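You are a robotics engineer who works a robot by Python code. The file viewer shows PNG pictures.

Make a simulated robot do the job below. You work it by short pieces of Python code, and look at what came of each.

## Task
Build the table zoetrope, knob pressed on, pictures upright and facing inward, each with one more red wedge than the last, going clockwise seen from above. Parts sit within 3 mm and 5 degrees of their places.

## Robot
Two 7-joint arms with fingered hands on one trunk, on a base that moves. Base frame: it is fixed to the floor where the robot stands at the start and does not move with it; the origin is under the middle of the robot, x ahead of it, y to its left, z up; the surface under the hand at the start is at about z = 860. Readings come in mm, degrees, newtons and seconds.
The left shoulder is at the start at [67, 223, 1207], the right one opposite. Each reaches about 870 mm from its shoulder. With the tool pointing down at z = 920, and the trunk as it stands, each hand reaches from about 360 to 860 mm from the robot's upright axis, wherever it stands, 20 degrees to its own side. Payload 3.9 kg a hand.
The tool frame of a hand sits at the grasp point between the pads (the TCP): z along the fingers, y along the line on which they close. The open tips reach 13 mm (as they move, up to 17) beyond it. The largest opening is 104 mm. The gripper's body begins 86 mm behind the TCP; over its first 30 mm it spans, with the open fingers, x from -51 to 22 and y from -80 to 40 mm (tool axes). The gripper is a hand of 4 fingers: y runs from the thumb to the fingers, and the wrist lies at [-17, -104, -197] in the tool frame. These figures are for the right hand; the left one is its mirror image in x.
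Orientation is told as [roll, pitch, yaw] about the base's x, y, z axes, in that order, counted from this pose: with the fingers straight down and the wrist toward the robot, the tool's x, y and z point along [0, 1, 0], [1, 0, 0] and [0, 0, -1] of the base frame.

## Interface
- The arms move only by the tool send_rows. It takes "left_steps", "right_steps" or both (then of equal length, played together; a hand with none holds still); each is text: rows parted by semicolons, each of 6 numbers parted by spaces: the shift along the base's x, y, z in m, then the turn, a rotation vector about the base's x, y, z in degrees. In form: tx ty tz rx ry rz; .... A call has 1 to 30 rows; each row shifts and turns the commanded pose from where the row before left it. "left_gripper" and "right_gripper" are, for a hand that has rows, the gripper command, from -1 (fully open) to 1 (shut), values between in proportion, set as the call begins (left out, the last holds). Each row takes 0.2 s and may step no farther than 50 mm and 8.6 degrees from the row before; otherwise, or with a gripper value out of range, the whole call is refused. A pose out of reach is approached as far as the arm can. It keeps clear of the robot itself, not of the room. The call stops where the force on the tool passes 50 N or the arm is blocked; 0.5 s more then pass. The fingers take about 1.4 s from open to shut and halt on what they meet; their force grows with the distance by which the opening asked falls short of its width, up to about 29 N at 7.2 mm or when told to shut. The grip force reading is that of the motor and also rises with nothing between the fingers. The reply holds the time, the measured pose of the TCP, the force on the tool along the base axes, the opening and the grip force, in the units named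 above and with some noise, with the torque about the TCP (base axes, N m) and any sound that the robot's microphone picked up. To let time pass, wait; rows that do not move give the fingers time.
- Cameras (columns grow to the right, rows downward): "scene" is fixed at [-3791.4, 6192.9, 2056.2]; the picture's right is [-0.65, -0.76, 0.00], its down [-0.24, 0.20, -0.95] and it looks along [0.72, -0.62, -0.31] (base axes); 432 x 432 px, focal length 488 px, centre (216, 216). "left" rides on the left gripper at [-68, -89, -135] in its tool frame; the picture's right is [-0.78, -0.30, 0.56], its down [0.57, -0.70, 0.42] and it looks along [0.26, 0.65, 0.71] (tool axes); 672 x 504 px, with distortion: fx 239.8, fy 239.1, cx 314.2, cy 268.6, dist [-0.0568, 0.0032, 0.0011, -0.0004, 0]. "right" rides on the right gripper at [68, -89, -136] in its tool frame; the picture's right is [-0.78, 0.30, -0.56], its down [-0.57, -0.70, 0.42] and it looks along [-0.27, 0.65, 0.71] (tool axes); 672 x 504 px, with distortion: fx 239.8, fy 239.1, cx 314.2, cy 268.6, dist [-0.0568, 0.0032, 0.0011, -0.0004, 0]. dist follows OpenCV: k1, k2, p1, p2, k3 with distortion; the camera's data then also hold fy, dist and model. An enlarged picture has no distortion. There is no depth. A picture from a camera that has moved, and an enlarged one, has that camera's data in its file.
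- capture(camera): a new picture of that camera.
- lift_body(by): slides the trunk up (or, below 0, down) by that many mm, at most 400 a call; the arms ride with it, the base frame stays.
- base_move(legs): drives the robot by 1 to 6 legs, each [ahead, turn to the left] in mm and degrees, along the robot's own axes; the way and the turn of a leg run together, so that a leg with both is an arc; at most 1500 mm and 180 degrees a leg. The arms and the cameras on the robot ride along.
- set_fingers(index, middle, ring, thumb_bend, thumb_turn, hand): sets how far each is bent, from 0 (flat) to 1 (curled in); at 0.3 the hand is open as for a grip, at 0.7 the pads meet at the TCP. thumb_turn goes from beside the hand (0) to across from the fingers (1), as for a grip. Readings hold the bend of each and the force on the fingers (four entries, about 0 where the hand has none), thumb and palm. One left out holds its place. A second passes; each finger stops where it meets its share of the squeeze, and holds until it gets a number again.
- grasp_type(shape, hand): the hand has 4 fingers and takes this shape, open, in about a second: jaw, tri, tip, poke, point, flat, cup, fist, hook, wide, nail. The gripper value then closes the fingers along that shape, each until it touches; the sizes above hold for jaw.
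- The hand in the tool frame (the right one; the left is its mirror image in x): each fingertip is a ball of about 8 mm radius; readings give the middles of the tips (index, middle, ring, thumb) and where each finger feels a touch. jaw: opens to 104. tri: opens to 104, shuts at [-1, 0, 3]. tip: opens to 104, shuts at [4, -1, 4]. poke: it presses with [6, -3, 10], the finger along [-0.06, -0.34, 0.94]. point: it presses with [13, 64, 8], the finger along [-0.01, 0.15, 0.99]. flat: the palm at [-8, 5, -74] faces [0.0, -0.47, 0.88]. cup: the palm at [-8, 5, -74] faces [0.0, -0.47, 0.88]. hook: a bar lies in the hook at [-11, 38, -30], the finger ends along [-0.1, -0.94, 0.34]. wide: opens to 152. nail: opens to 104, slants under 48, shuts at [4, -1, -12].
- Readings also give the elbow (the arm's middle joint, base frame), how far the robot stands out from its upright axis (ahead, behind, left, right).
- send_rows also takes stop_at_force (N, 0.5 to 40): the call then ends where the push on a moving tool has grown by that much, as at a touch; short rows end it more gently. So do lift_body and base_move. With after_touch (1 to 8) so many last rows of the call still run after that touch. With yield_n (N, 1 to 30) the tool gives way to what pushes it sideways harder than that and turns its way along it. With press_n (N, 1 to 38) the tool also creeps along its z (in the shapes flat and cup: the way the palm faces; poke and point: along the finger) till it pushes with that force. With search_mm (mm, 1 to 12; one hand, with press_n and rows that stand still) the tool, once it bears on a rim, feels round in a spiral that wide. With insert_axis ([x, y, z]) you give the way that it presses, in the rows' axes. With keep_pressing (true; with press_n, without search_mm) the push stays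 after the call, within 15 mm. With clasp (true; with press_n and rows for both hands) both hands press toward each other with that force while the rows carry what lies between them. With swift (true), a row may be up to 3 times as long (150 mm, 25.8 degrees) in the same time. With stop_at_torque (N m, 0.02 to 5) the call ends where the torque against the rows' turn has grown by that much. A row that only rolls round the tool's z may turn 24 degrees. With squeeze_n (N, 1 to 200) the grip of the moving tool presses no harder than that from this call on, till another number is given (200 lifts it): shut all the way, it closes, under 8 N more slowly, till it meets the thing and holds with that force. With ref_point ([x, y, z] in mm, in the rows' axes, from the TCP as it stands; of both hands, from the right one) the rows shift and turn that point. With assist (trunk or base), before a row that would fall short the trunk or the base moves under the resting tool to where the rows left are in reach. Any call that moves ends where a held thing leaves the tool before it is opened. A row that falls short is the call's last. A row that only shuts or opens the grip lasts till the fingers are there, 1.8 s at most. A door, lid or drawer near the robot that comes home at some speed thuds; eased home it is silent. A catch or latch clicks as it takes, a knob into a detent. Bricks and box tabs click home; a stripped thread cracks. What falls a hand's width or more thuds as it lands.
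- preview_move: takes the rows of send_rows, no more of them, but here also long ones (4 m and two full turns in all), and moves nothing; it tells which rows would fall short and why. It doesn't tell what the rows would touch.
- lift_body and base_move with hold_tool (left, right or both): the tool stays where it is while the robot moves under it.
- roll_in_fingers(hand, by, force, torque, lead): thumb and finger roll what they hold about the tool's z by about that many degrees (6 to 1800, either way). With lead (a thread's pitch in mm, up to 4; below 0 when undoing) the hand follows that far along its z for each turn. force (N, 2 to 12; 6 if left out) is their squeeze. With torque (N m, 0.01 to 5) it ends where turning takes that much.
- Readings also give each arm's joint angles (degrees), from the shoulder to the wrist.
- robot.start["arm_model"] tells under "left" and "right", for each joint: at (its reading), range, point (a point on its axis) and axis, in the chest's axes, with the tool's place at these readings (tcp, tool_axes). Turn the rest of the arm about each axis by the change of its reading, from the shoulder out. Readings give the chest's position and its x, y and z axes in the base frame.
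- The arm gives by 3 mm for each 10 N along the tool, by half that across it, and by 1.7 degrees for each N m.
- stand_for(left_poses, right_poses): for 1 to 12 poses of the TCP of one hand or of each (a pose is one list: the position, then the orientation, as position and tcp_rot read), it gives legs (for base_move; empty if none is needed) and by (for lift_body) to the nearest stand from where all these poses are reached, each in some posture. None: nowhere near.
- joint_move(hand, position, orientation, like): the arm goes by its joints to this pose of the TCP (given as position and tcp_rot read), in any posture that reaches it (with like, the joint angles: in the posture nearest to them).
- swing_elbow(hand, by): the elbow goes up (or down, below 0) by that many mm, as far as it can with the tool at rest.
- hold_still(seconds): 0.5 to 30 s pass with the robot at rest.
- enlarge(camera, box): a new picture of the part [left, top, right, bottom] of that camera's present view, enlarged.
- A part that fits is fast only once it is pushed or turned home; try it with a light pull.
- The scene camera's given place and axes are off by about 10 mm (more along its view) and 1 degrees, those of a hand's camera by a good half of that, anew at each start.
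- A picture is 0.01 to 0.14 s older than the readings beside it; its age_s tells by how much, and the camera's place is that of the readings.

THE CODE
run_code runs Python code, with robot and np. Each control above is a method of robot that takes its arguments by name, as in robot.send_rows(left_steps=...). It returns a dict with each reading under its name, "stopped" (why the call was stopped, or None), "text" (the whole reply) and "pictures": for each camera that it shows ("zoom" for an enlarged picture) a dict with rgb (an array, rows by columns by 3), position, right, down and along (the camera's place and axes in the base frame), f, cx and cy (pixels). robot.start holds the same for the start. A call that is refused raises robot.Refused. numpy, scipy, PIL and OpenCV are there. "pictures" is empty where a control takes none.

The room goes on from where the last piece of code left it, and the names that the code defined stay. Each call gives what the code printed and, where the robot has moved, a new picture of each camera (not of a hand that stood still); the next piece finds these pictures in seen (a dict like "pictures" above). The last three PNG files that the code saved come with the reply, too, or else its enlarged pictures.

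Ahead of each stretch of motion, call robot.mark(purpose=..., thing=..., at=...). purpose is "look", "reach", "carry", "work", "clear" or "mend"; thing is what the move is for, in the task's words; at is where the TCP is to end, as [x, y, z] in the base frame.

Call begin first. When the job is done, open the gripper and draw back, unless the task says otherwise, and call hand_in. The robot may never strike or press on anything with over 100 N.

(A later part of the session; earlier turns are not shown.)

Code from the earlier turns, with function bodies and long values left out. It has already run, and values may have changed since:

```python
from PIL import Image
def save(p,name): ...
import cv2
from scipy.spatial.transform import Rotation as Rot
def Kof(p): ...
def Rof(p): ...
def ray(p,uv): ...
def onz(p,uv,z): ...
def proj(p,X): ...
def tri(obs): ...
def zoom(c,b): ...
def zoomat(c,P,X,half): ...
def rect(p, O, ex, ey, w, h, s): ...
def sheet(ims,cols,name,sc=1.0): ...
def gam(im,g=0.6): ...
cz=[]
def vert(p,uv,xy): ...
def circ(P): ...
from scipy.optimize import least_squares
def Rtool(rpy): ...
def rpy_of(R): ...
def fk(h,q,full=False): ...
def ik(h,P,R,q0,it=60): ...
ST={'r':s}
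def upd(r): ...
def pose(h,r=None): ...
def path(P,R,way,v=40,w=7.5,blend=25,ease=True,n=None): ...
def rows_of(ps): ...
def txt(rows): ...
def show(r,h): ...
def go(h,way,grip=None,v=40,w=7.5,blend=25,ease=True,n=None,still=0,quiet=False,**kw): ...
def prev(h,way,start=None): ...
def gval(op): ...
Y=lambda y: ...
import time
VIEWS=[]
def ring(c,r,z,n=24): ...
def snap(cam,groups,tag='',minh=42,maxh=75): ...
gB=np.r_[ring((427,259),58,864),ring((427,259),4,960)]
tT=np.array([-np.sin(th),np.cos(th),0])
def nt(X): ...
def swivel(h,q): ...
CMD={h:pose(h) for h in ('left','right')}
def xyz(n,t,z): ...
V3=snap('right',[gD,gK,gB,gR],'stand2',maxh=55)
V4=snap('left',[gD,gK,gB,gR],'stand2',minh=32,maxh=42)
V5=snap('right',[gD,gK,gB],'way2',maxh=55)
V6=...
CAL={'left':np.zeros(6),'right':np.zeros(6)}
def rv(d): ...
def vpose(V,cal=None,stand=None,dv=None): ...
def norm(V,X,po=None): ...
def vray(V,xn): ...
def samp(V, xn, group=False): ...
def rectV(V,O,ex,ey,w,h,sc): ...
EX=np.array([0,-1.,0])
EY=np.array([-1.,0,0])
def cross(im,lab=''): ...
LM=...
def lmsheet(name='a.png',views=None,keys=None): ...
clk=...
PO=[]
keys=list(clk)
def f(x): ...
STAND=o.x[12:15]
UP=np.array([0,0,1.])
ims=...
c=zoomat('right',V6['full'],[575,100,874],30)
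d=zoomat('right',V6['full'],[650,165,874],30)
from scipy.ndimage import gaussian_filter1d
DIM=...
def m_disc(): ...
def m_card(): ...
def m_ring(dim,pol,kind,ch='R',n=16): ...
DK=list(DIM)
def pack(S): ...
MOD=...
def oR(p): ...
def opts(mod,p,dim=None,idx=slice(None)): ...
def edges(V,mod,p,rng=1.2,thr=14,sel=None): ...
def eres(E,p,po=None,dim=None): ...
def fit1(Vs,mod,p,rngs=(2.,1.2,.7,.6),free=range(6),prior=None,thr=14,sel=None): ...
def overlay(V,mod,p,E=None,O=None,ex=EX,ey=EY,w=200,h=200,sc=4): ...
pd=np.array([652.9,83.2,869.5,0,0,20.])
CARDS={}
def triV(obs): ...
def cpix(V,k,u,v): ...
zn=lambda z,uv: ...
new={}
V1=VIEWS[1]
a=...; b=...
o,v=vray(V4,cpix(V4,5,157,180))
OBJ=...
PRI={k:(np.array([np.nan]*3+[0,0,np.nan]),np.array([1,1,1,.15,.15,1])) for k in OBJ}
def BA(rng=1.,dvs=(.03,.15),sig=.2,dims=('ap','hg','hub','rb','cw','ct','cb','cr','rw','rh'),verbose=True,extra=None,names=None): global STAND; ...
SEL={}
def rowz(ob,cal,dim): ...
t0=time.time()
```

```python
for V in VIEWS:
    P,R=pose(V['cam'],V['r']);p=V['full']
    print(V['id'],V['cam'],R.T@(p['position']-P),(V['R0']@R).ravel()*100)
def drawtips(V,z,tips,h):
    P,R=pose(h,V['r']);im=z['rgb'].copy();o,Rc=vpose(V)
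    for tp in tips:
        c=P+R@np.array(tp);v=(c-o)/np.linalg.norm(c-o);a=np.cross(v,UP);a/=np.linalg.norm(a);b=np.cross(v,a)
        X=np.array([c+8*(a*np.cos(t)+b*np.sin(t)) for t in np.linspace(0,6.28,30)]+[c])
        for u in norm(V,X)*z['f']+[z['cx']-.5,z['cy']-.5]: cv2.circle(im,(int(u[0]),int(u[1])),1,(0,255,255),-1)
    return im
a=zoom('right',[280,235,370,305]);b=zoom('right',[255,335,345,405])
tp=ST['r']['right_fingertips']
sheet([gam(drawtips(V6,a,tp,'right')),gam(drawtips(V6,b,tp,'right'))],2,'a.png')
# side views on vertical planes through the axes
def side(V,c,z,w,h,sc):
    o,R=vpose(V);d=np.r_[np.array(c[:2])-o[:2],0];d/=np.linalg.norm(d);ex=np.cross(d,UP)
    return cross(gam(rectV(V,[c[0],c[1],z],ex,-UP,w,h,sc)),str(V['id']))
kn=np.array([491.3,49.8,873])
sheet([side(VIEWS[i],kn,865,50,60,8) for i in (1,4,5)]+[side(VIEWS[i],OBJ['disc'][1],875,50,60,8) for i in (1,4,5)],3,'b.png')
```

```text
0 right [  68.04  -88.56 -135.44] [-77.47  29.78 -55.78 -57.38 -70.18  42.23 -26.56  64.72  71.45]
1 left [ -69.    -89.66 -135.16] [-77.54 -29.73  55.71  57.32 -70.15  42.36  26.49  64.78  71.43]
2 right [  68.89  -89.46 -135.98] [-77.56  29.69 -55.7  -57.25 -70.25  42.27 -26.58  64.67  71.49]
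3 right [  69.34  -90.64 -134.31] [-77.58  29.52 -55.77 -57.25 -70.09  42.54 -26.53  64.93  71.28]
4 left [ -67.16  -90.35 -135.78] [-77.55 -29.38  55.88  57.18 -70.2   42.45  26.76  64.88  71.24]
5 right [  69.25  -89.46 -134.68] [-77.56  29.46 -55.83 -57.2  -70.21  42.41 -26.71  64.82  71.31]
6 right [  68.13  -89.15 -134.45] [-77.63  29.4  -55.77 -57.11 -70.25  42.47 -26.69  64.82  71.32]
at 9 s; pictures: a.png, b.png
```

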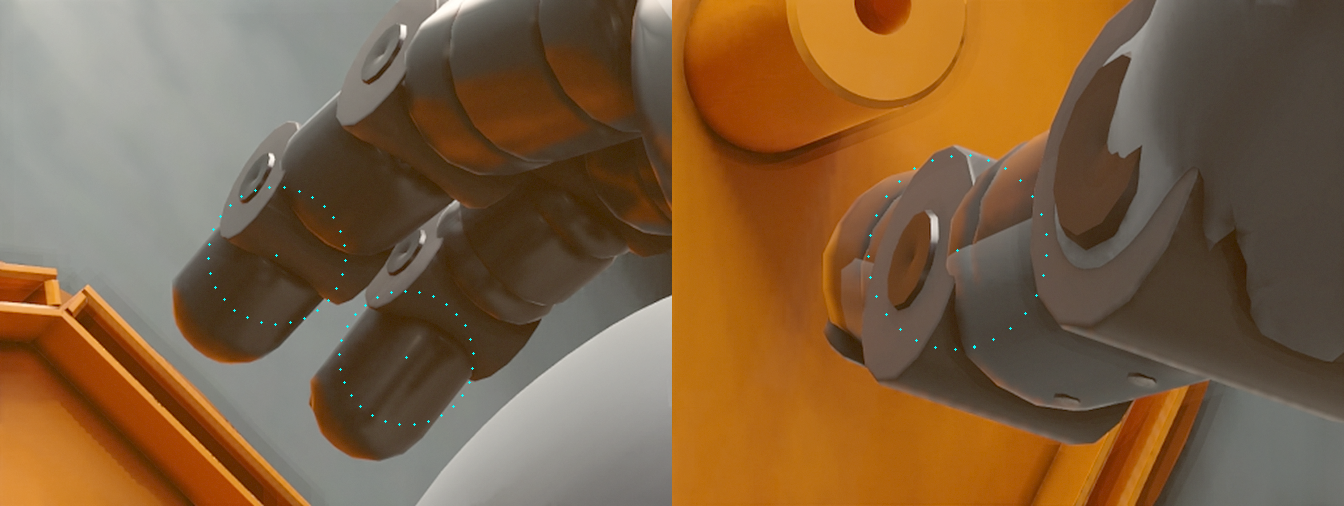

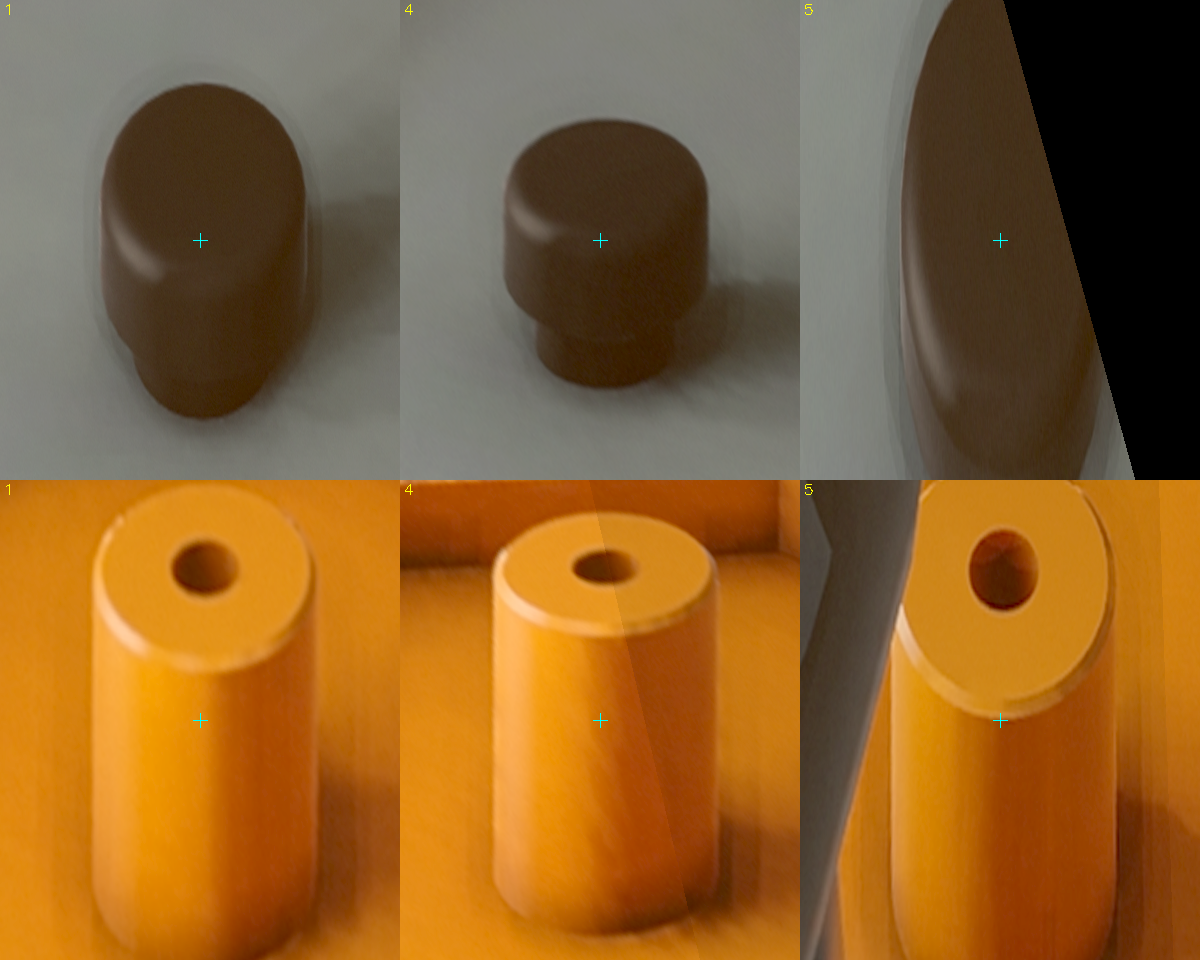

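```python
def gauge(dz):
    for cam,V in (('left',V4),('right',V6)): CAL[cam][3:]+=dz*(V['R0']@UP)
    for k in OBJ: OBJ[k][1][2]+=dz
    for k in LM: LM[k]=np.array(LM[k],float)+UP*dz
gauge(8.5);print(CAL)
sheet([gam(drawtips(V6,a,tp,'right')),gam(drawtips(V6,b,tp,'right'))],2,'a.png')
pd=OBJ['disc'][1]
def slotview(V,pd,k,sc=14,w=66,h=14,E=None):
    R=oR(pd);an=np.radians(45*k);e=R@[np.cos(an),np.sin(an),0];t=R@[-np.sin(an),np.cos(an),0]
    O=pd[:3]+e*DIM['ap'];o,_=vpose(V);v=o-O
    im=overlay(V,'disc',pd,E,O,-t,-e,w,h,sc)
    cv2.putText(im,'v%d s%d ang %.0f'%(V['id'],k,np.degrees(np.arctan2(v@e,v[2]))),(3,14),0,.5,(255,255,255),1);return im
E6=edges(V6,'disc',pd,.6);E0=edges(VIEWS[0],'disc',pd,.6)
sheet([slotview(V,pd,k,sc=10,E=E) for k in range(8) for V,E in ((V6,E6),(VIEWS[0],E0))],2,'b.png')
```

```text
{'left': array([-0.21, -0.12,  0.14, -7.18, -3.47,  0.46]), 'right': array([ 0.03, -0.22, -0.12,  8.22, -4.13, -8.27])}
at 9 s; pictures: a.png, b.png
```

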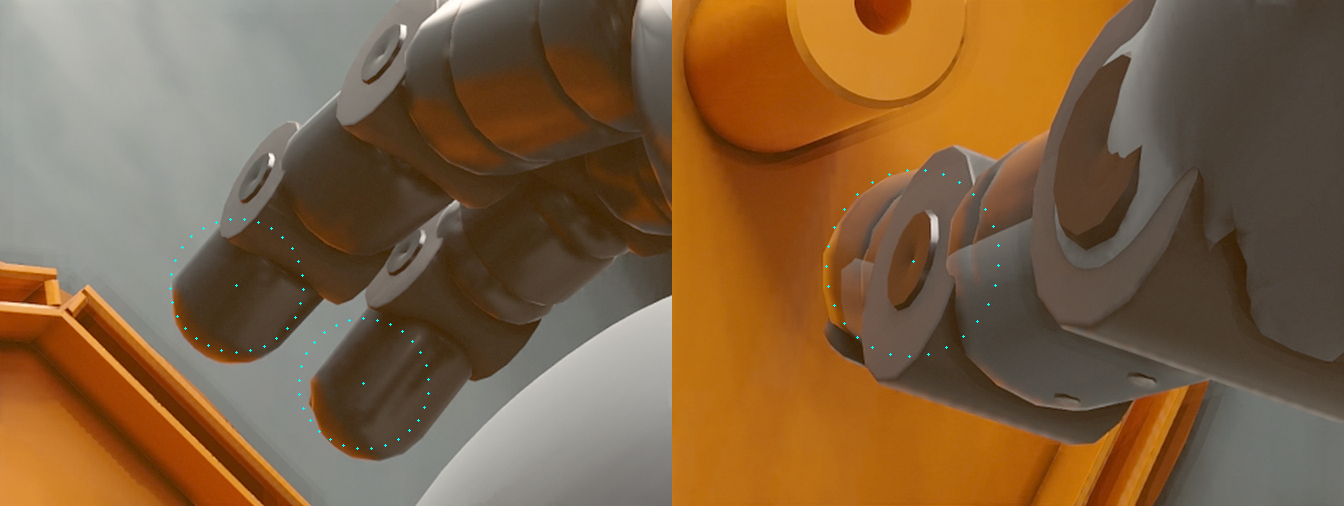

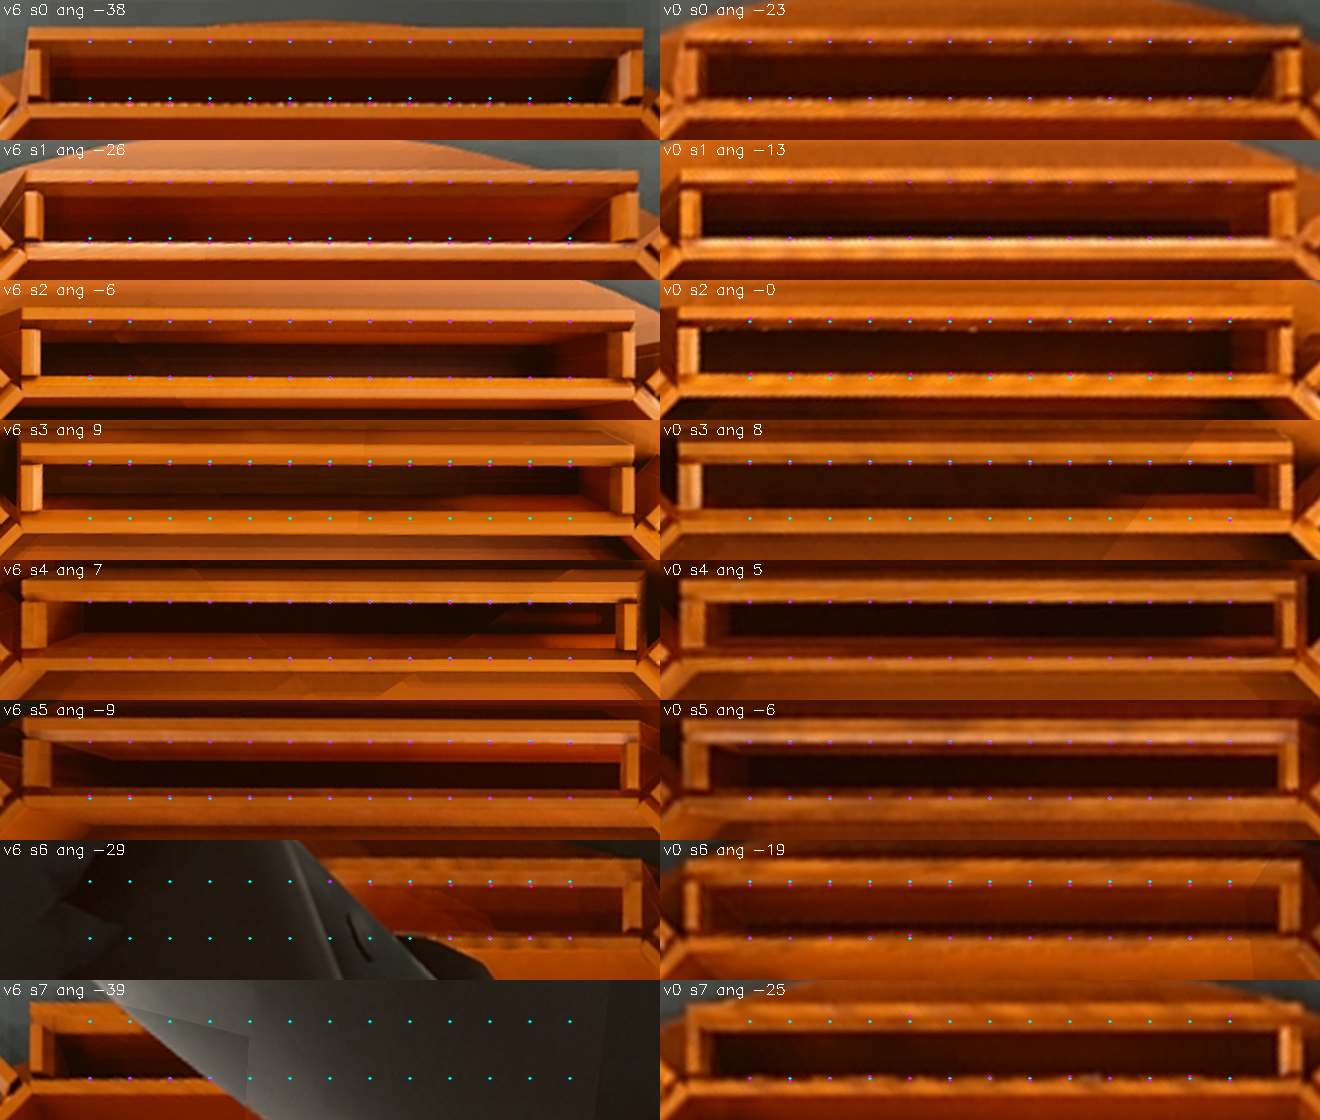

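```python
def prof(V,pd,k,u0=-10,u1=10):
    R=oR(pd);an=np.radians(45*k);e=R@[np.cos(an),np.sin(an),0];t=R@[-np.sin(an),np.cos(an),0]
    O=pd[:3]+e*DIM['ap'];o,_=vpose(V);v=o-O
    im=rectV(V,O,e,t,14,u1-u0,40).astype(float).mean(0)
    return im,np.degrees(np.arctan2(v@e,v[2]))
for k in range(6):
    an=np.radians(45*k+pd[5]);V6['z'].append(zoomat('right',V6['full'],pd[:3]+78*np.array([np.cos(an),np.sin(an),0])+[-3,0,-6],30))
L=[prof(V6,pd,k) for k in range(6)]
out=[]
for im,an in L:
    b=np.repeat(im[None],150,0).astype(np.uint8);b=cv2.resize(b,None,fx=2,fy=1)
    g=gaussian_filter1d(im[:,0]+im[:,1],2.,order=1)
    pk=[(round((i+.5)/40-7,2),int(g[i]*40)) for i in range(1,len(g)-1) if abs(g[i])>abs(g[i-1]) and abs(g[i])>=abs(g[i+1]) and abs(g[i])*40>35]
    print(round(an),pk)
    for x in range(15): cv2.line(b,(x*80,135),(x*80,150),(255,255,255))
    cv2.putText(b,'%.0f'%an,(3,14),0,.5,(255,255,255),1);out.append(b)
sheet(out,1,'a.png')
c=zoomat('right',V6['full'],pd[:3]+84*np.array([np.cos(np.radians(132.5)),np.sin(np.radians(132.5)),0])+[-3,0,-6],14)
d=zoomat('right',V6['full'],pd[:3]+84*np.array([np.cos(np.radians(-2.5)),np.sin(np.radians(-2.5)),0])+[-3,0,-6],14)
sheet([c['rgb'],d['rgb']],2,'b.png');print(c['f'])
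```

```text
-38 [(-4.74, 387), (-3.66, 73), (-3.26, -711), (-2.84, 64), (-0.71, 87), (0.36, 41), (1.34, 112), (3.06, 323), (4.29, -218), (4.91, -106)]
-26 [(-5.44, -36), (-5.01, 564), (-3.76, 282), (-3.31, -1036), (-2.89, 91), (-0.31, 40), (1.36, 92), (2.76, 475), (3.59, 68), (3.99, -293), (4.34, 79), (5.89, 42), (6.81, -36)]
-6 [(-5.81, 312), (-4.81, 505), (-3.86, -80), (-3.64, 99), (-3.39, -49), (-2.74, -1029), (-2.46, 76), (-1.59, -72), (-0.81, -70), (0.64, 288), (1.76, -123), (2.01, 76), (2.94, 612), (4.11, -279), (4.41, 74), (5.59, 81), (5.91, 63), (6.41, 65)]
9 [(-6.34, -96), (-5.79, -197), (-4.69, -47), (-4.41, 662), (-3.41, -60), (-3.04, -111), (-2.06, -734), (-0.69, -56), (-0.39, 115), (0.86, 39), (2.24, -40), (2.51, 812), (3.36, 185), (4.59, -483), (5.84, -177), (6.09, 136)]
7 [(-5.89, -96), (-5.49, -112), (-5.29, -122), (-4.36, -88), (-4.16, 641), (-3.71, -60), (-2.96, -646), (-1.94, -130), (-1.71, 43), (-0.39, -212), (0.64, 58), (1.06, -35), (1.24, 35), (1.49, -64), (1.69, -61), (2.51, -53), (2.74, 1386), (3.44, 81), (3.64, -256), (3.84, 79), (4.06, -48), (4.84, -626), (6.06, -316), (6.91, 48)]
-9 [(-6.51, -42), (-6.11, -67), (-5.64, 337), (-4.84, 41), (-3.96, -35), (-3.76, 79), (-3.51, -41), (-2.79, -385), (-1.91, -550), (-1.36, 51), (-0.79, -72), (-0.11, 54), (0.34, -45), (0.84, 226), (1.76, 55), (2.14, 72), (2.71, 407), (3.81, -303), (4.06, 55), (5.04, -819), (5.66, 107), (5.89, 105), (6.84, 135)]
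2731.0
at 9 s; pictures: a.png, b.png
```

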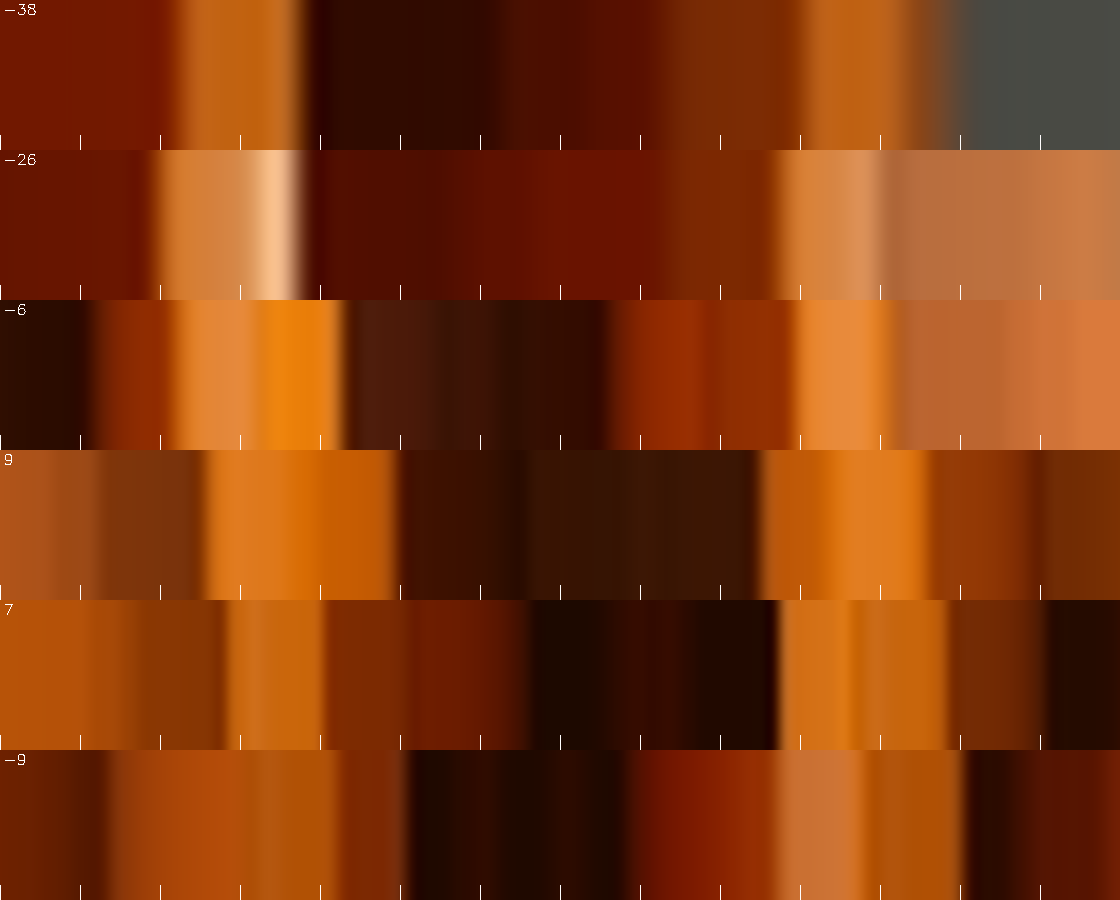

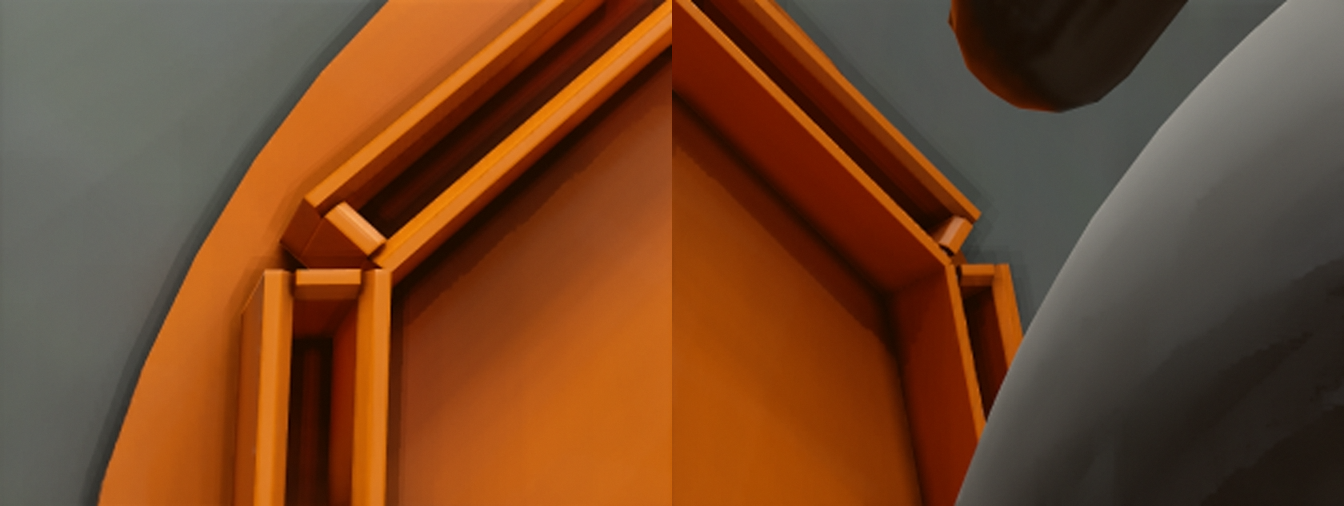

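```python
def m_disc():
    S=[]
    for k in range(8):
        a=np.radians(45*k);e=np.array([np.cos(a),np.sin(a),0]);t=np.array([-np.sin(a),np.cos(a),0])
        for u in np.linspace(-24,24,9):
            for sg in (1,-1):
                S.append((t*u+sg*e*4.5,{'ap':e},t,sg*e,-1,'G','slo'))
                S.append((t*u+sg*e*3.3,{'ap':e},t,sg*e,1,'G','sli'))
                S.append((t*u+sg*e*2.3-UP*.95,{'ap':e},t,sg*e,1,'R','slot'))
    for a in np.linspace(0,2*np.pi,40,endpoint=False):
        e=np.array([np.cos(a),np.sin(a),0]);t=np.array([-np.sin(a),np.cos(a),0])
        S.append((0*e,{'rb':e,'hub':UP},t,e,1,'R','bore'))
    return S
MOD['disc']=pack(m_disc())
import inspect
_e0=edges
def edges(V,mod,p,rng=1.2,thr=14,sel=None):
    M=MOD[mod]
    if mod=='disc':
        X=opts(mod,p);R=oR(p);o,_=vpose(V);view=o-X
        ang=np.degrees(np.arctan2((view*(M['n']@R.T)).sum(1),view@R[:,2]))
        ok=~((M['kind']=='sli')&(ang>12))
        if rng>.7: ok&=(M['kind']=='slo')|(M['kind']=='bore')|((M['kind']=='slot')&(ang>5))
        sel=ok if sel is None else sel&ok
    return _e0(V,mod,p,rng,thr,sel)
pd[1]-=.4
ZW=OBJ['wash'][1][2]
def extra(ob,cal,dim): return rowz(ob,cal,dim)+[(ob['wash'][2]-ZW)/.05]
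BA(.8,verbose=False,extra=extra);BA(.45,verbose=False,extra=extra);Es=BA(.4,extra=extra)
E6=edges(V6,'disc',pd,.4);E0=edges(VIEWS[0],'disc',pd,.4)
sheet([slotview(V,pd,k,sc=10,E=E) for k in range(8) for V,E in ((V6,E6),(VIEWS[0],E0))],2,'b.png')
LM['bore']=pd[:3]+UP*DIM['hub'];LM['wash']=OBJ['wash'][1][:3].copy();LM['spin']=LM['wash']+UP*53.3;LM['knob']=np.array([491.3,49.2,880])
lmsheet(keys=['bore','spin','wash','knob'])
```

```text
code18:54: RuntimeWarning: invalid value encountered in sqrt
  sd=np.sqrt(np.diag(np.linalg.pinv(o.jac.T@o.jac)))
cal [-0.21 -0.08  0.11 -7.35 -3.36 -0.12  0.01 -0.18 -0.17  8.78 -3.8  -8.38  0.35  0.44 -0.02] 
 sd [0.05 0.05 0.06 0.64 0.46 0.51 0.04 0.06 0.06 0.39 0.38 0.29 0.23 0.28 0.02]
{'ap': 78.04, 'hg': -3268102821218.02, 'hub': 26.04, 'rb': 4.34, 'rd': 91.0, 'zd': -10.0, 'cw': 26.13, 'ct': 28.22, 'cb': 28.26, 'cr': 23.45, 'rw': 8.96, 'rs': 4.0, 'rh': 1.88}
disc [653.34  82.72 876.23   0.05   0.02  19.96] sd [0.4  0.45 0.24] [(0, 396, 0.04), (1, 282, 0.14), (2, 393, 0.04), (3, 155, 0.05), (5, 246, 0.05), (6, 366, 0.07)]
wash [433.4  261.42 910.87   0.    -0.    -0.  ] sd [0.44 0.36 0.05] [(1, 16, 0.07), (2, 15, 0.1), (3, 21, 0.06), (4, 8, 0.11), (5, 18, 0.06)]
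scrA [450.61 218.83 874.87   0.     0.     0.  ] sd [0.41 0.35 0.17] [(0, 16, 0.05), (1, 16, 0.09), (2, 16, 0.04), (3, 16, 0.05), (4, 16, 0.1), (5, 16, 0.06)]
scrB [416.14 304.03 874.92   0.     0.     0.  ] sd [0.47 0.38 0.19] [(1, 16, 0.09), (3, 16, 0.05), (4, 16, 0.09), (5, 16, 0.07)]
c6 [387.13 436.62 951.72   0.08  -0.09  22.  ] sd [0.58 0.42 0.22] [(4, 84, 0.07), (3, 84, 0.05), (1, 84, 0.04)]
c1 [357.17 510.82 951.54   0.02  -0.06  21.98] sd [0.66 0.46 0.24] [(4, 84, 0.06), (3, 82, 0.06), (1, 84, 0.03)]
c8 [327.2  584.97 951.64   0.    -0.11  21.93] sd [0.73 0.5  0.27] [(4, 84, 0.08), (3, 84, 0.07)]
c3 [297.15 659.18 951.78   0.05  -0.06  22.05] sd [0.81 0.56 0.3 ] [(4, 84, 0.08), (3, 79, 0.06), (1, 84, 0.02)]
c4 [308.12 404.82 911.94   0.03   0.01  22.07] sd [0.64 0.43 0.5 ] [(4, 84, 0.05)]
c7 [278.16 478.87 911.95   0.15  -0.03  22.13] sd [0.68 0.46 0.5 ] [(4, 84, 0.06)]
c2 [248.11 552.96 911.97   0.05   0.12  22.08] sd [0.74 0.52 0.49] [(4, 84, 0.05)]
c5 [218.14 627.19 911.98   0.06   0.05  22.12] sd [0.8  0.59 0.49] [(4, 84, 0.06)]
0 [-0.02 -0.02 -0.03  0.04 -0.05  0.02]
1 [ 0.03 -0.03  0.03  0.1   0.16  0.15]
2 [-0.02  0.01  0.04 -0.11 -0.07 -0.04]
3 [ 0.02 -0.   -0.07 -0.1   0.11  0.3 ]
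4 [-0.04  0.02 -0.03 -0.02 -0.17 -0.14]
5 [ 0.02  0.01  0.02  0.35  0.   -0.5 ]
6 [-0.02  0.02  0.03 -0.26  0.02  0.24]
at 9 s; pictures: b.png, a.png
```

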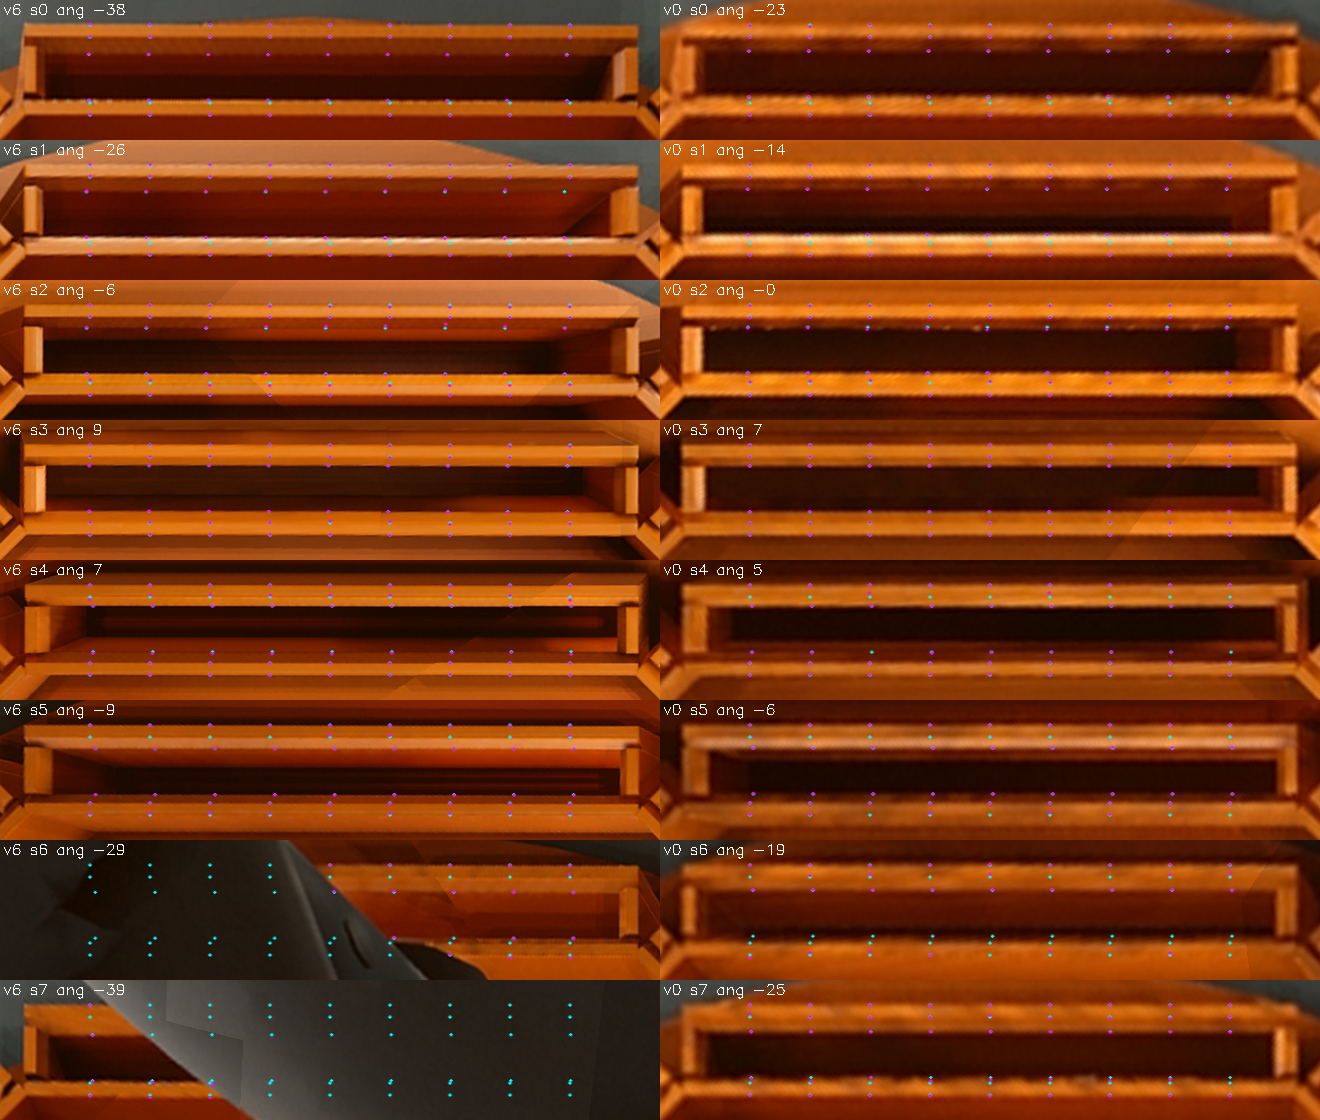

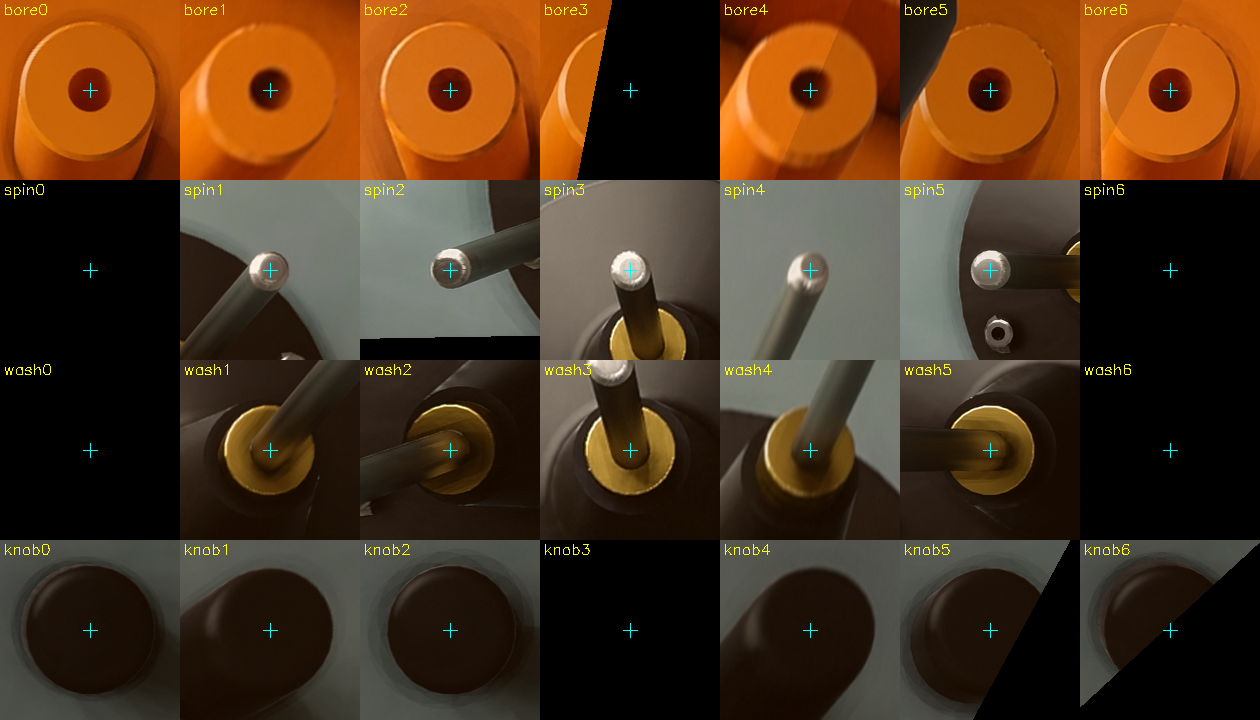

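```python
DIM['hg']=2.3
def mount(cam):
    a=[];b=[]
    for V in VIEWS:
        if V['cam']==cam:
            vpose(V);P,R=pose(cam,V['r']);a.append(R.T@(V['full']['position']-P));b.append(Rot.from_matrix(V['R0']@R))
    return np.mean(a,0),Rot.concatenate(b).mean().as_matrix()
def tcp_of(p,cam):
    m,Q=MNT[cam];R=Rof(p).T@Q;return p['position']-R@m,R
MNT={c:mount(c) for c in ('left','right')};print(MNT)
def here(h):
    p=robot.capture(camera=h)['pictures'][h];return tcp_of(p,h)
def sync(h):
    CMD[h]=here(h);return CMD[h]
P,R=sync('right');print(P,rpy_of(R))
Rg=Y(32);Pg=np.r_[pd[:2],894]-Rg@[-1.0,0.6,0];print(Pg)
r=go('right',[(Pg+[0,0,35],Rg),(Pg,Rg)],grip=gval(52),v=25,blend=15)
P,R=here('right');print(P,rpy_of(R),nt(r['right_elbow']))
V7=snap('right',[ring(pd,85,876),ring(pd,10,902)],'athub',maxh=55)
p,q,E=fit1([V7],'disc',pd,rngs=(1.2,.6,.4));print(p,q, R.T@(p[:3]-P))
```

```text
{'left': (array([ -68.08,  -90.01, -135.47]), array([[-0.78, -0.3 ,  0.56],
       [ 0.57, -0.7 ,  0.42],
       [ 0.27,  0.65,  0.71]])), 'right': (array([  68.73,  -89.46, -134.97]), array([[-0.78,  0.3 , -0.56],
       [-0.57, -0.7 ,  0.42],
       [-0.27,  0.65,  0.71]]))}
[644.83  86.69 964.03] [ 0.22  0.15 32.11]
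[652.31  83.25 894.  ]
t 10.2 stopped None | right [651.6, 84.8, 894.8] [-0.4, -0.3, 31.9] F [0.4, -0.5, 0.1] T [-0.04, 0.0, -0.01] open 51.4 grip 0.0 ff [0.1, 0.0, 0.1, 0.0, 0.1, 0.0]
   tips [[9.8, 33.4, 4.2], [-11.3, 34.1, 4.2], [-31.0, -7.3, -53.8], [0.1, -33.3, 2.5]] q [43.1, 23.9, -20.8, 68.4, 28.2, -65.2, 13.1] chest [-121.5, -0.0, 1206.6]
    ["right joints allow a turn about the tool's z of: [80.0, -50.0]", 'stops so far: 1', "right joints allow a turn about the tool's z of: [80.0, -50.0]"]
   rows 4 cmd [652.31  83.25 894.  ] [ 0.  0. 32.]
[652.52  83.61 893.88] [-0.27 -0.4  32.02] [ 191.17 -256.05 1037.  ]
view 7 right athub 7 zooms [1341, 1302, 1218, 1352, 1323, 1254, 1421] [ 539.1   94.5 1027.9]
[654.4   82.21 876.03   0.    -0.06  20.04] [(317, 0.036)] [-2.1   0.73 17.86]
at 10 s; pictures: scene, right, 103_zoom.png, 104_zoom.png, 105_zoom.png
```

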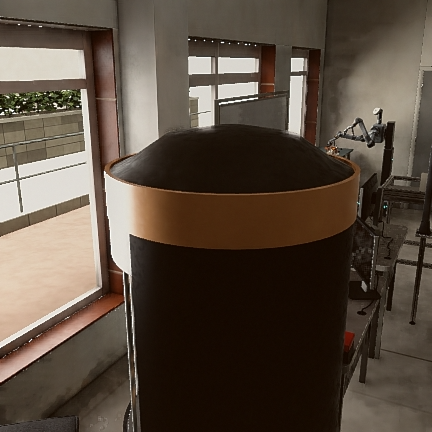

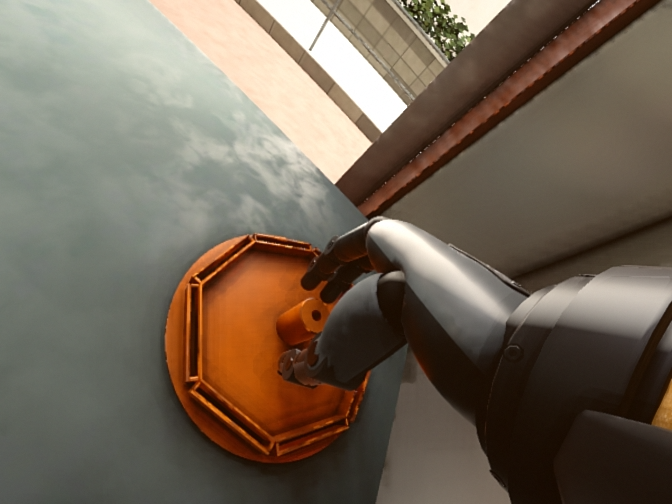

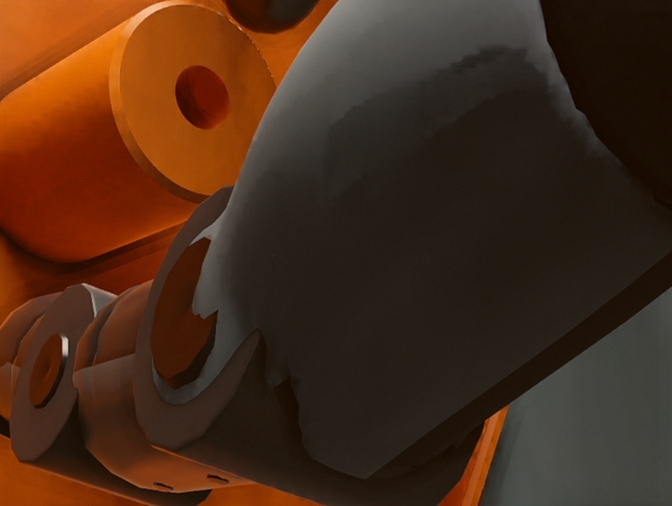

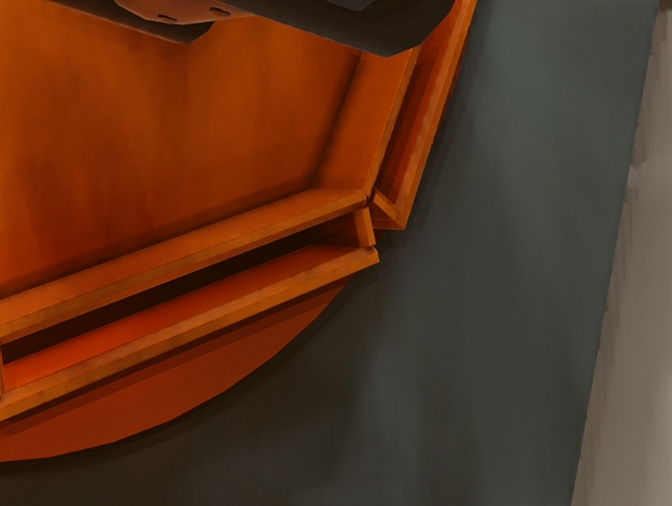

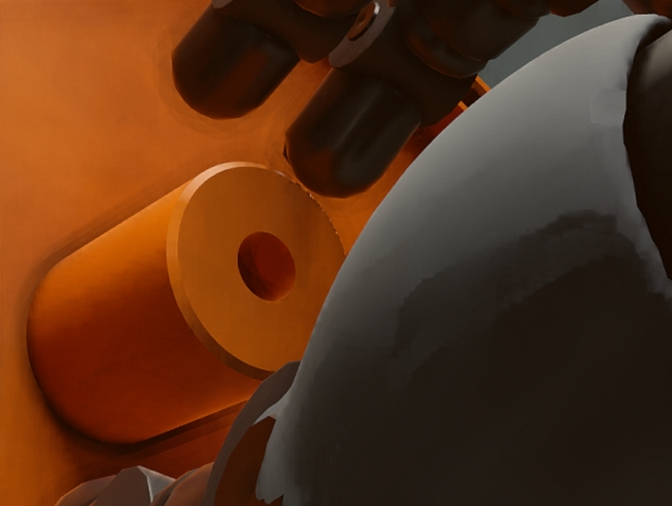

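```python
r=upd(robot.send_rows(right_steps='0 0 0 0 0 0',right_gripper=1,squeeze_n=18));show(r,'right')
if 22<r['right_opening']<32:
    robot.mark(purpose='carry',thing='drum plate onto the spindle',at=[433,262,945])
    P0_,R0_=CMD['right']
    r=go('right',[(P0_+[-8,6,70],Rg),([535,180,1015],Rg)],v=32,blend=40)
    P,R=here('right')
    g=P+R@[-1,0.6,18]
    V8=snap('right',[ring(g,85,g[2]),ring(g,10,g[2]+26),np.r_[ring((433,261),50,870),ring((433,261),4,964)]],'carry',maxh=55)
    p,q,E=fit1([V8],'disc',np.r_[g,0,0,20],rngs=(3,2,1.2,.6,.4));print(p,q,R.T@(p[:3]-P),P,rpy_of(R))
    Image.fromarray(overlay(V8,'disc',p,E[0])).save('a.png')
    lmsheet('b.png',views=[V5,V8],keys=['spin','wash'])
```

```text
t 11.9 stopped None | right [651.8, 84.8, 894.8] [-0.4, -0.3, 31.9] F [-0.9, 0.8, 0.2] T [0.01, -0.01, 0.0] open 19.4 grip 12.4 ff [5.1, 3.7, 0.1, 0.1, 9.1, 0.0]
   tips [[8.1, 17.3, 3.8], [-11.1, 15.9, 4.2], [-30.1, -7.3, -56.3], [-0.1, -20.0, 3.4]] q [43.1, 24.0, -20.8, 68.5, 28.2, -65.2, 13.1] chest [-121.3, 0.2, 1206.6]
    ["right joints allow a turn about the tool's z of: [80.0, -50.0]", 'stops so far: 1', 'right_mean force: [0.23, 0.08, 0.05]', 'right_touch: [[5.6, 11.4, 3.9], [-7.9, 11.5, 4.0], -, [0.4, -13.2, 2.8]]', "right joints allow a turn about the tool's z of: [80.0, -50.0]"]
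at 12 s; pictures: scene, right
```

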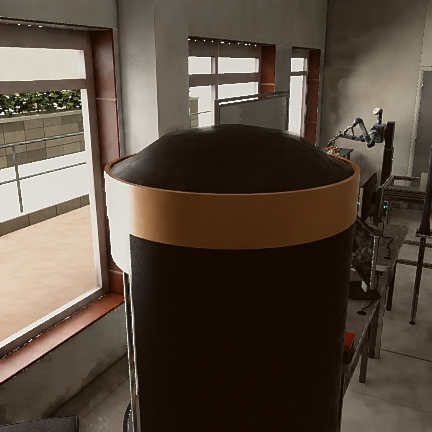

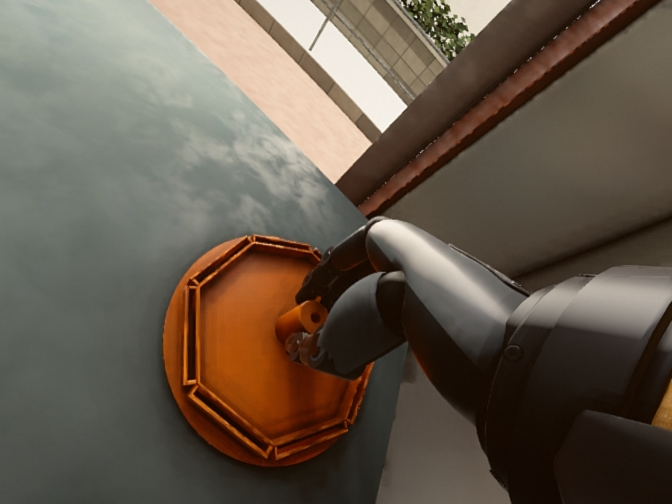

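```python
robot.mark(purpose='carry',thing='drum plate onto the spindle',at=[433,262,945])
P0_,R0_=CMD['right']
r=go('right',[(P0_+[-8,6,70],Rg),([535,180,1015],Rg)],v=32,blend=40)
P,R=here('right')
g=P+R@[-1,-0.3,18]
V8=snap('right',[ring(g,85,g[2]),ring(g,10,g[2]+26),np.r_[ring((433,261),50,870),ring((433,261),4,964)]],'carry',maxh=55)
p,q,E=fit1([V8],'disc',np.r_[g,0,0,20],rngs=(3,2,1.2,.6,.4));print(p,q,R.T@(p[:3]-P),P,rpy_of(R))
Image.fromarray(overlay(V8,'disc',p,E[0])).save('a.png')
lmsheet('b.png',views=[V5,V8],keys=['spin','wash'])
```

```text
t 14.5 stopped None | right [534.4, 180.2, 1015.4] [-0.4, -0.3, 31.9] F [0.2, -1.0, -2.5] T [0.0, 0.03, 0.0] open 17.8 grip 18.1 ff [10.0, 7.1, 0.0, 0.0, 16.8, 0.0]
   tips [[8.1, 17.3, 3.8], [-11.2, 14.7, 3.8], [-29.7, -4.5, -64.4], [0.0, -18.5, 2.4]] q [45.8, 18.6, -25.4, 92.6, 21.1, -89.3, 29.9] chest [-121.1, 0.3, 1206.7]
    ["right joints allow a turn about the tool's z of: [110.0, -100.0]", 'stops so far: 1', 'right_touch: [[7.4, 12.9, 3.9], [-8.0, 10.5, 3.7], -, [1.3, -12.1, 3.2]]', "right joints allow a turn about the tool's z of: [110.0, -100.0]"]
   rows 8 cmd [ 535.  180. 1015.] [ 0.  0. 32.]
view 8 right carry 11 zooms [1328, 1313, 1217, 1352, 1338, 1254, 1421, 1164, 1123, 1302, 1267] [ 421.4  190.3 1150.1]
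[535.27 177.8  997.9   -0.58   0.68  19.45] [(314, 0.055)] [-1.72 -0.43 18.  ] [ 534.6   179.46 1015.89] [-0.13 -0.39 31.9 ]
at 14 s; pictures: scene, right, a.png, b.png
```

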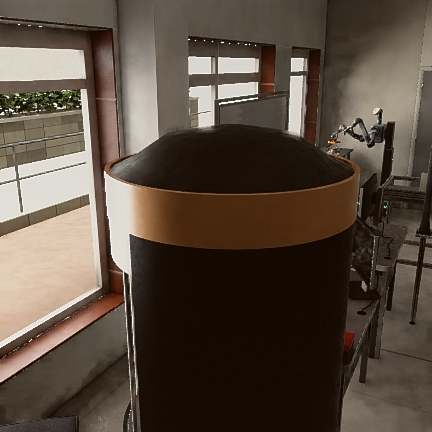

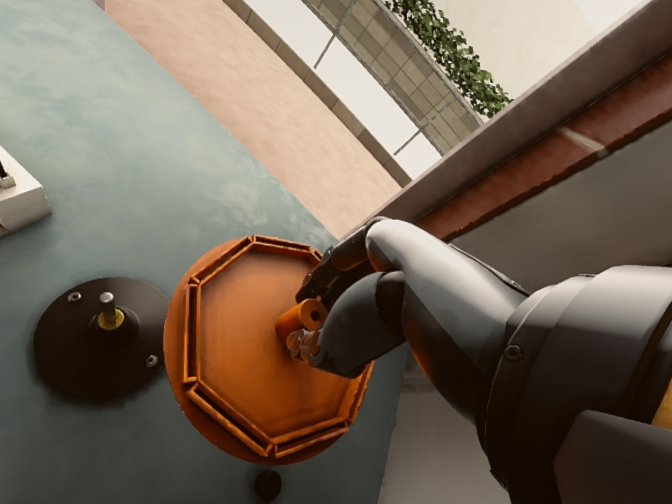

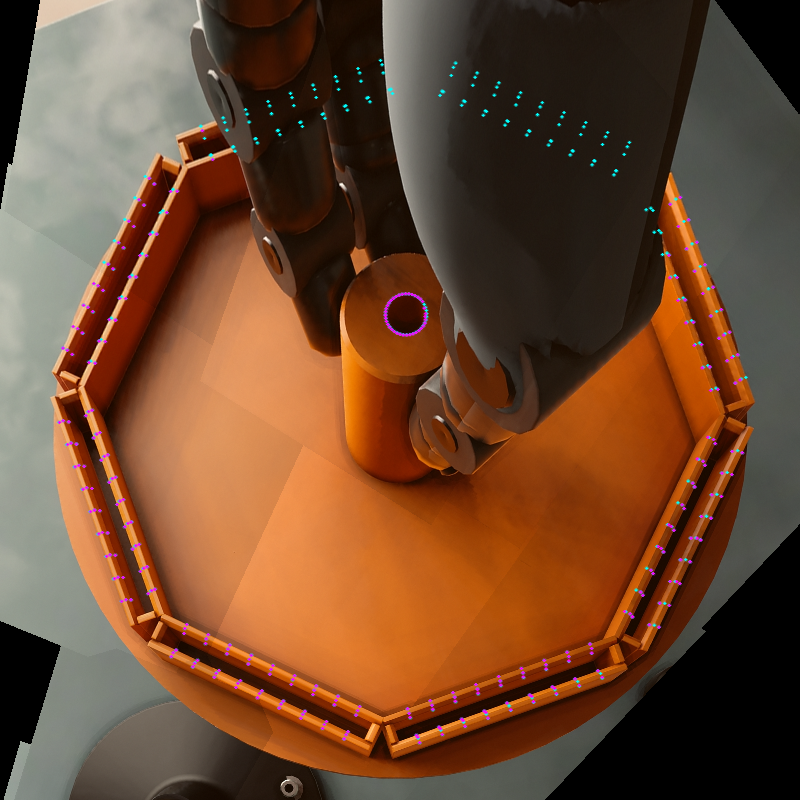

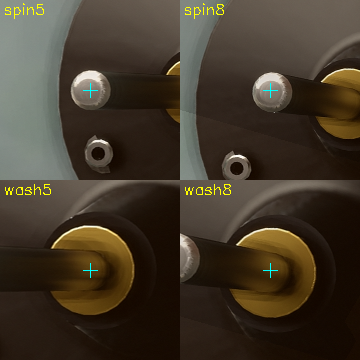

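```python
def xf(h,pc,pt):
    Q=oR(pt)@oR(pc).T;P,R=CMD[h]
    return Q@(P-pc[:3])+pt[:3],Q@R
SP=OBJ['wash'][1][:3].copy()
pw,q,_=fit1([V8],'wash',OBJ['wash'][1],rngs=(1,.6),free=[0,1]);print(pw,q)
tgt=np.r_[SP[:2]*.5+pw[:2]*.5,990,0,0,22]
Pt,Rt=xf('right',p,tgt)
r=go('right',[(Pt+[20,-16,6],Rt),(Pt,Rt)],v=30,still=1)
V9=snap('right',[ring(tgt,85,tgt[2]),ring(tgt,10,tgt[2]+26)],'overspindle',maxh=55)
V10=snap('left',[ring(tgt,85,tgt[2]),ring(tgt,10,tgt[2]+26),gB+[7,2,8]],'overspindle',minh=25,maxh=30)
p9,q,E=fit1([V9],'disc',tgt,rngs=(3,2,1.2,.6,.4));print(p9,q)
print(V10['full']['position'],V4['full']['position'])
V10['dv']=V4['dv'].copy()
sheet([z['rgb'] for z in V10['z']],3,'a.png',.66)
Image.fromarray(overlay(V10,'disc',p9,sc=5)).save('b.png')
sheet([cross(rectV(V,X,EX,EY,36,36,8)) for V,X in ((V4,OBJ['scrB'][1][:3]),(V10,OBJ['scrB'][1][:3]),(V10,p9[:3]+oR(p9)[:,2]*26),(V10,SP))],4,'c.png')
```

```text
[432.86 261.18 910.87   0.    -0.    -0.  ] [(21, 0.02)]
t 16.1 stopped None | right [432.3, 264.6, 1007.8] [0.3, -0.9, 34.2] F [-0.3, 0.5, -1.6] T [0.0, 0.02, 0.02] open 17.9 grip 18.4 ff [9.7, 7.1, 0.0, 0.0, 16.3, 0.0]
   tips [[8.1, 17.3, 3.8], [-11.1, 15.2, 3.1], [-29.8, -4.0, -64.2], [0.9, -18.3, 3.5]] q [46.5, 12.0, -37.9, 98.1, 16.3, -93.0, 42.8] chest [-121.3, 0.4, 1206.6]
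    ["right joints allow a turn about the tool's z of: [50.0, -130.0]", 'stops so far: 1', 'right_touch: [[6.5, 13.3, 3.5], [-7.3, 10.8, 4.2], -, [1.8, -13.3, 3.0]]', "right joints allow a turn about the tool's z of: [50.0, -130.0]"]
   rows 7 cmd [ 432.64  263.25 1007.13] [ 0.42 -0.79 34.55]
view 9 right overspindle 7 zooms [1342, 1315, 1232, 1364, 1338, 1267, 1421] [ 318.2  267.3 1143.3]
view 10 left overspindle 9 zooms [1451, 1593, 1306, 1419, 1664, 1866, 1980, 1740, 1817] [ -32.9  473.9 1313.9]
[432.57 261.51 991.22  -1.13  -0.68  20.03] [(297, 0.04)]
[ -32.9  473.9 1313.9] [ -33.9  473.7 1314.9]
at 16 s; pictures: scene, right, a.png, b.png, c.png
```

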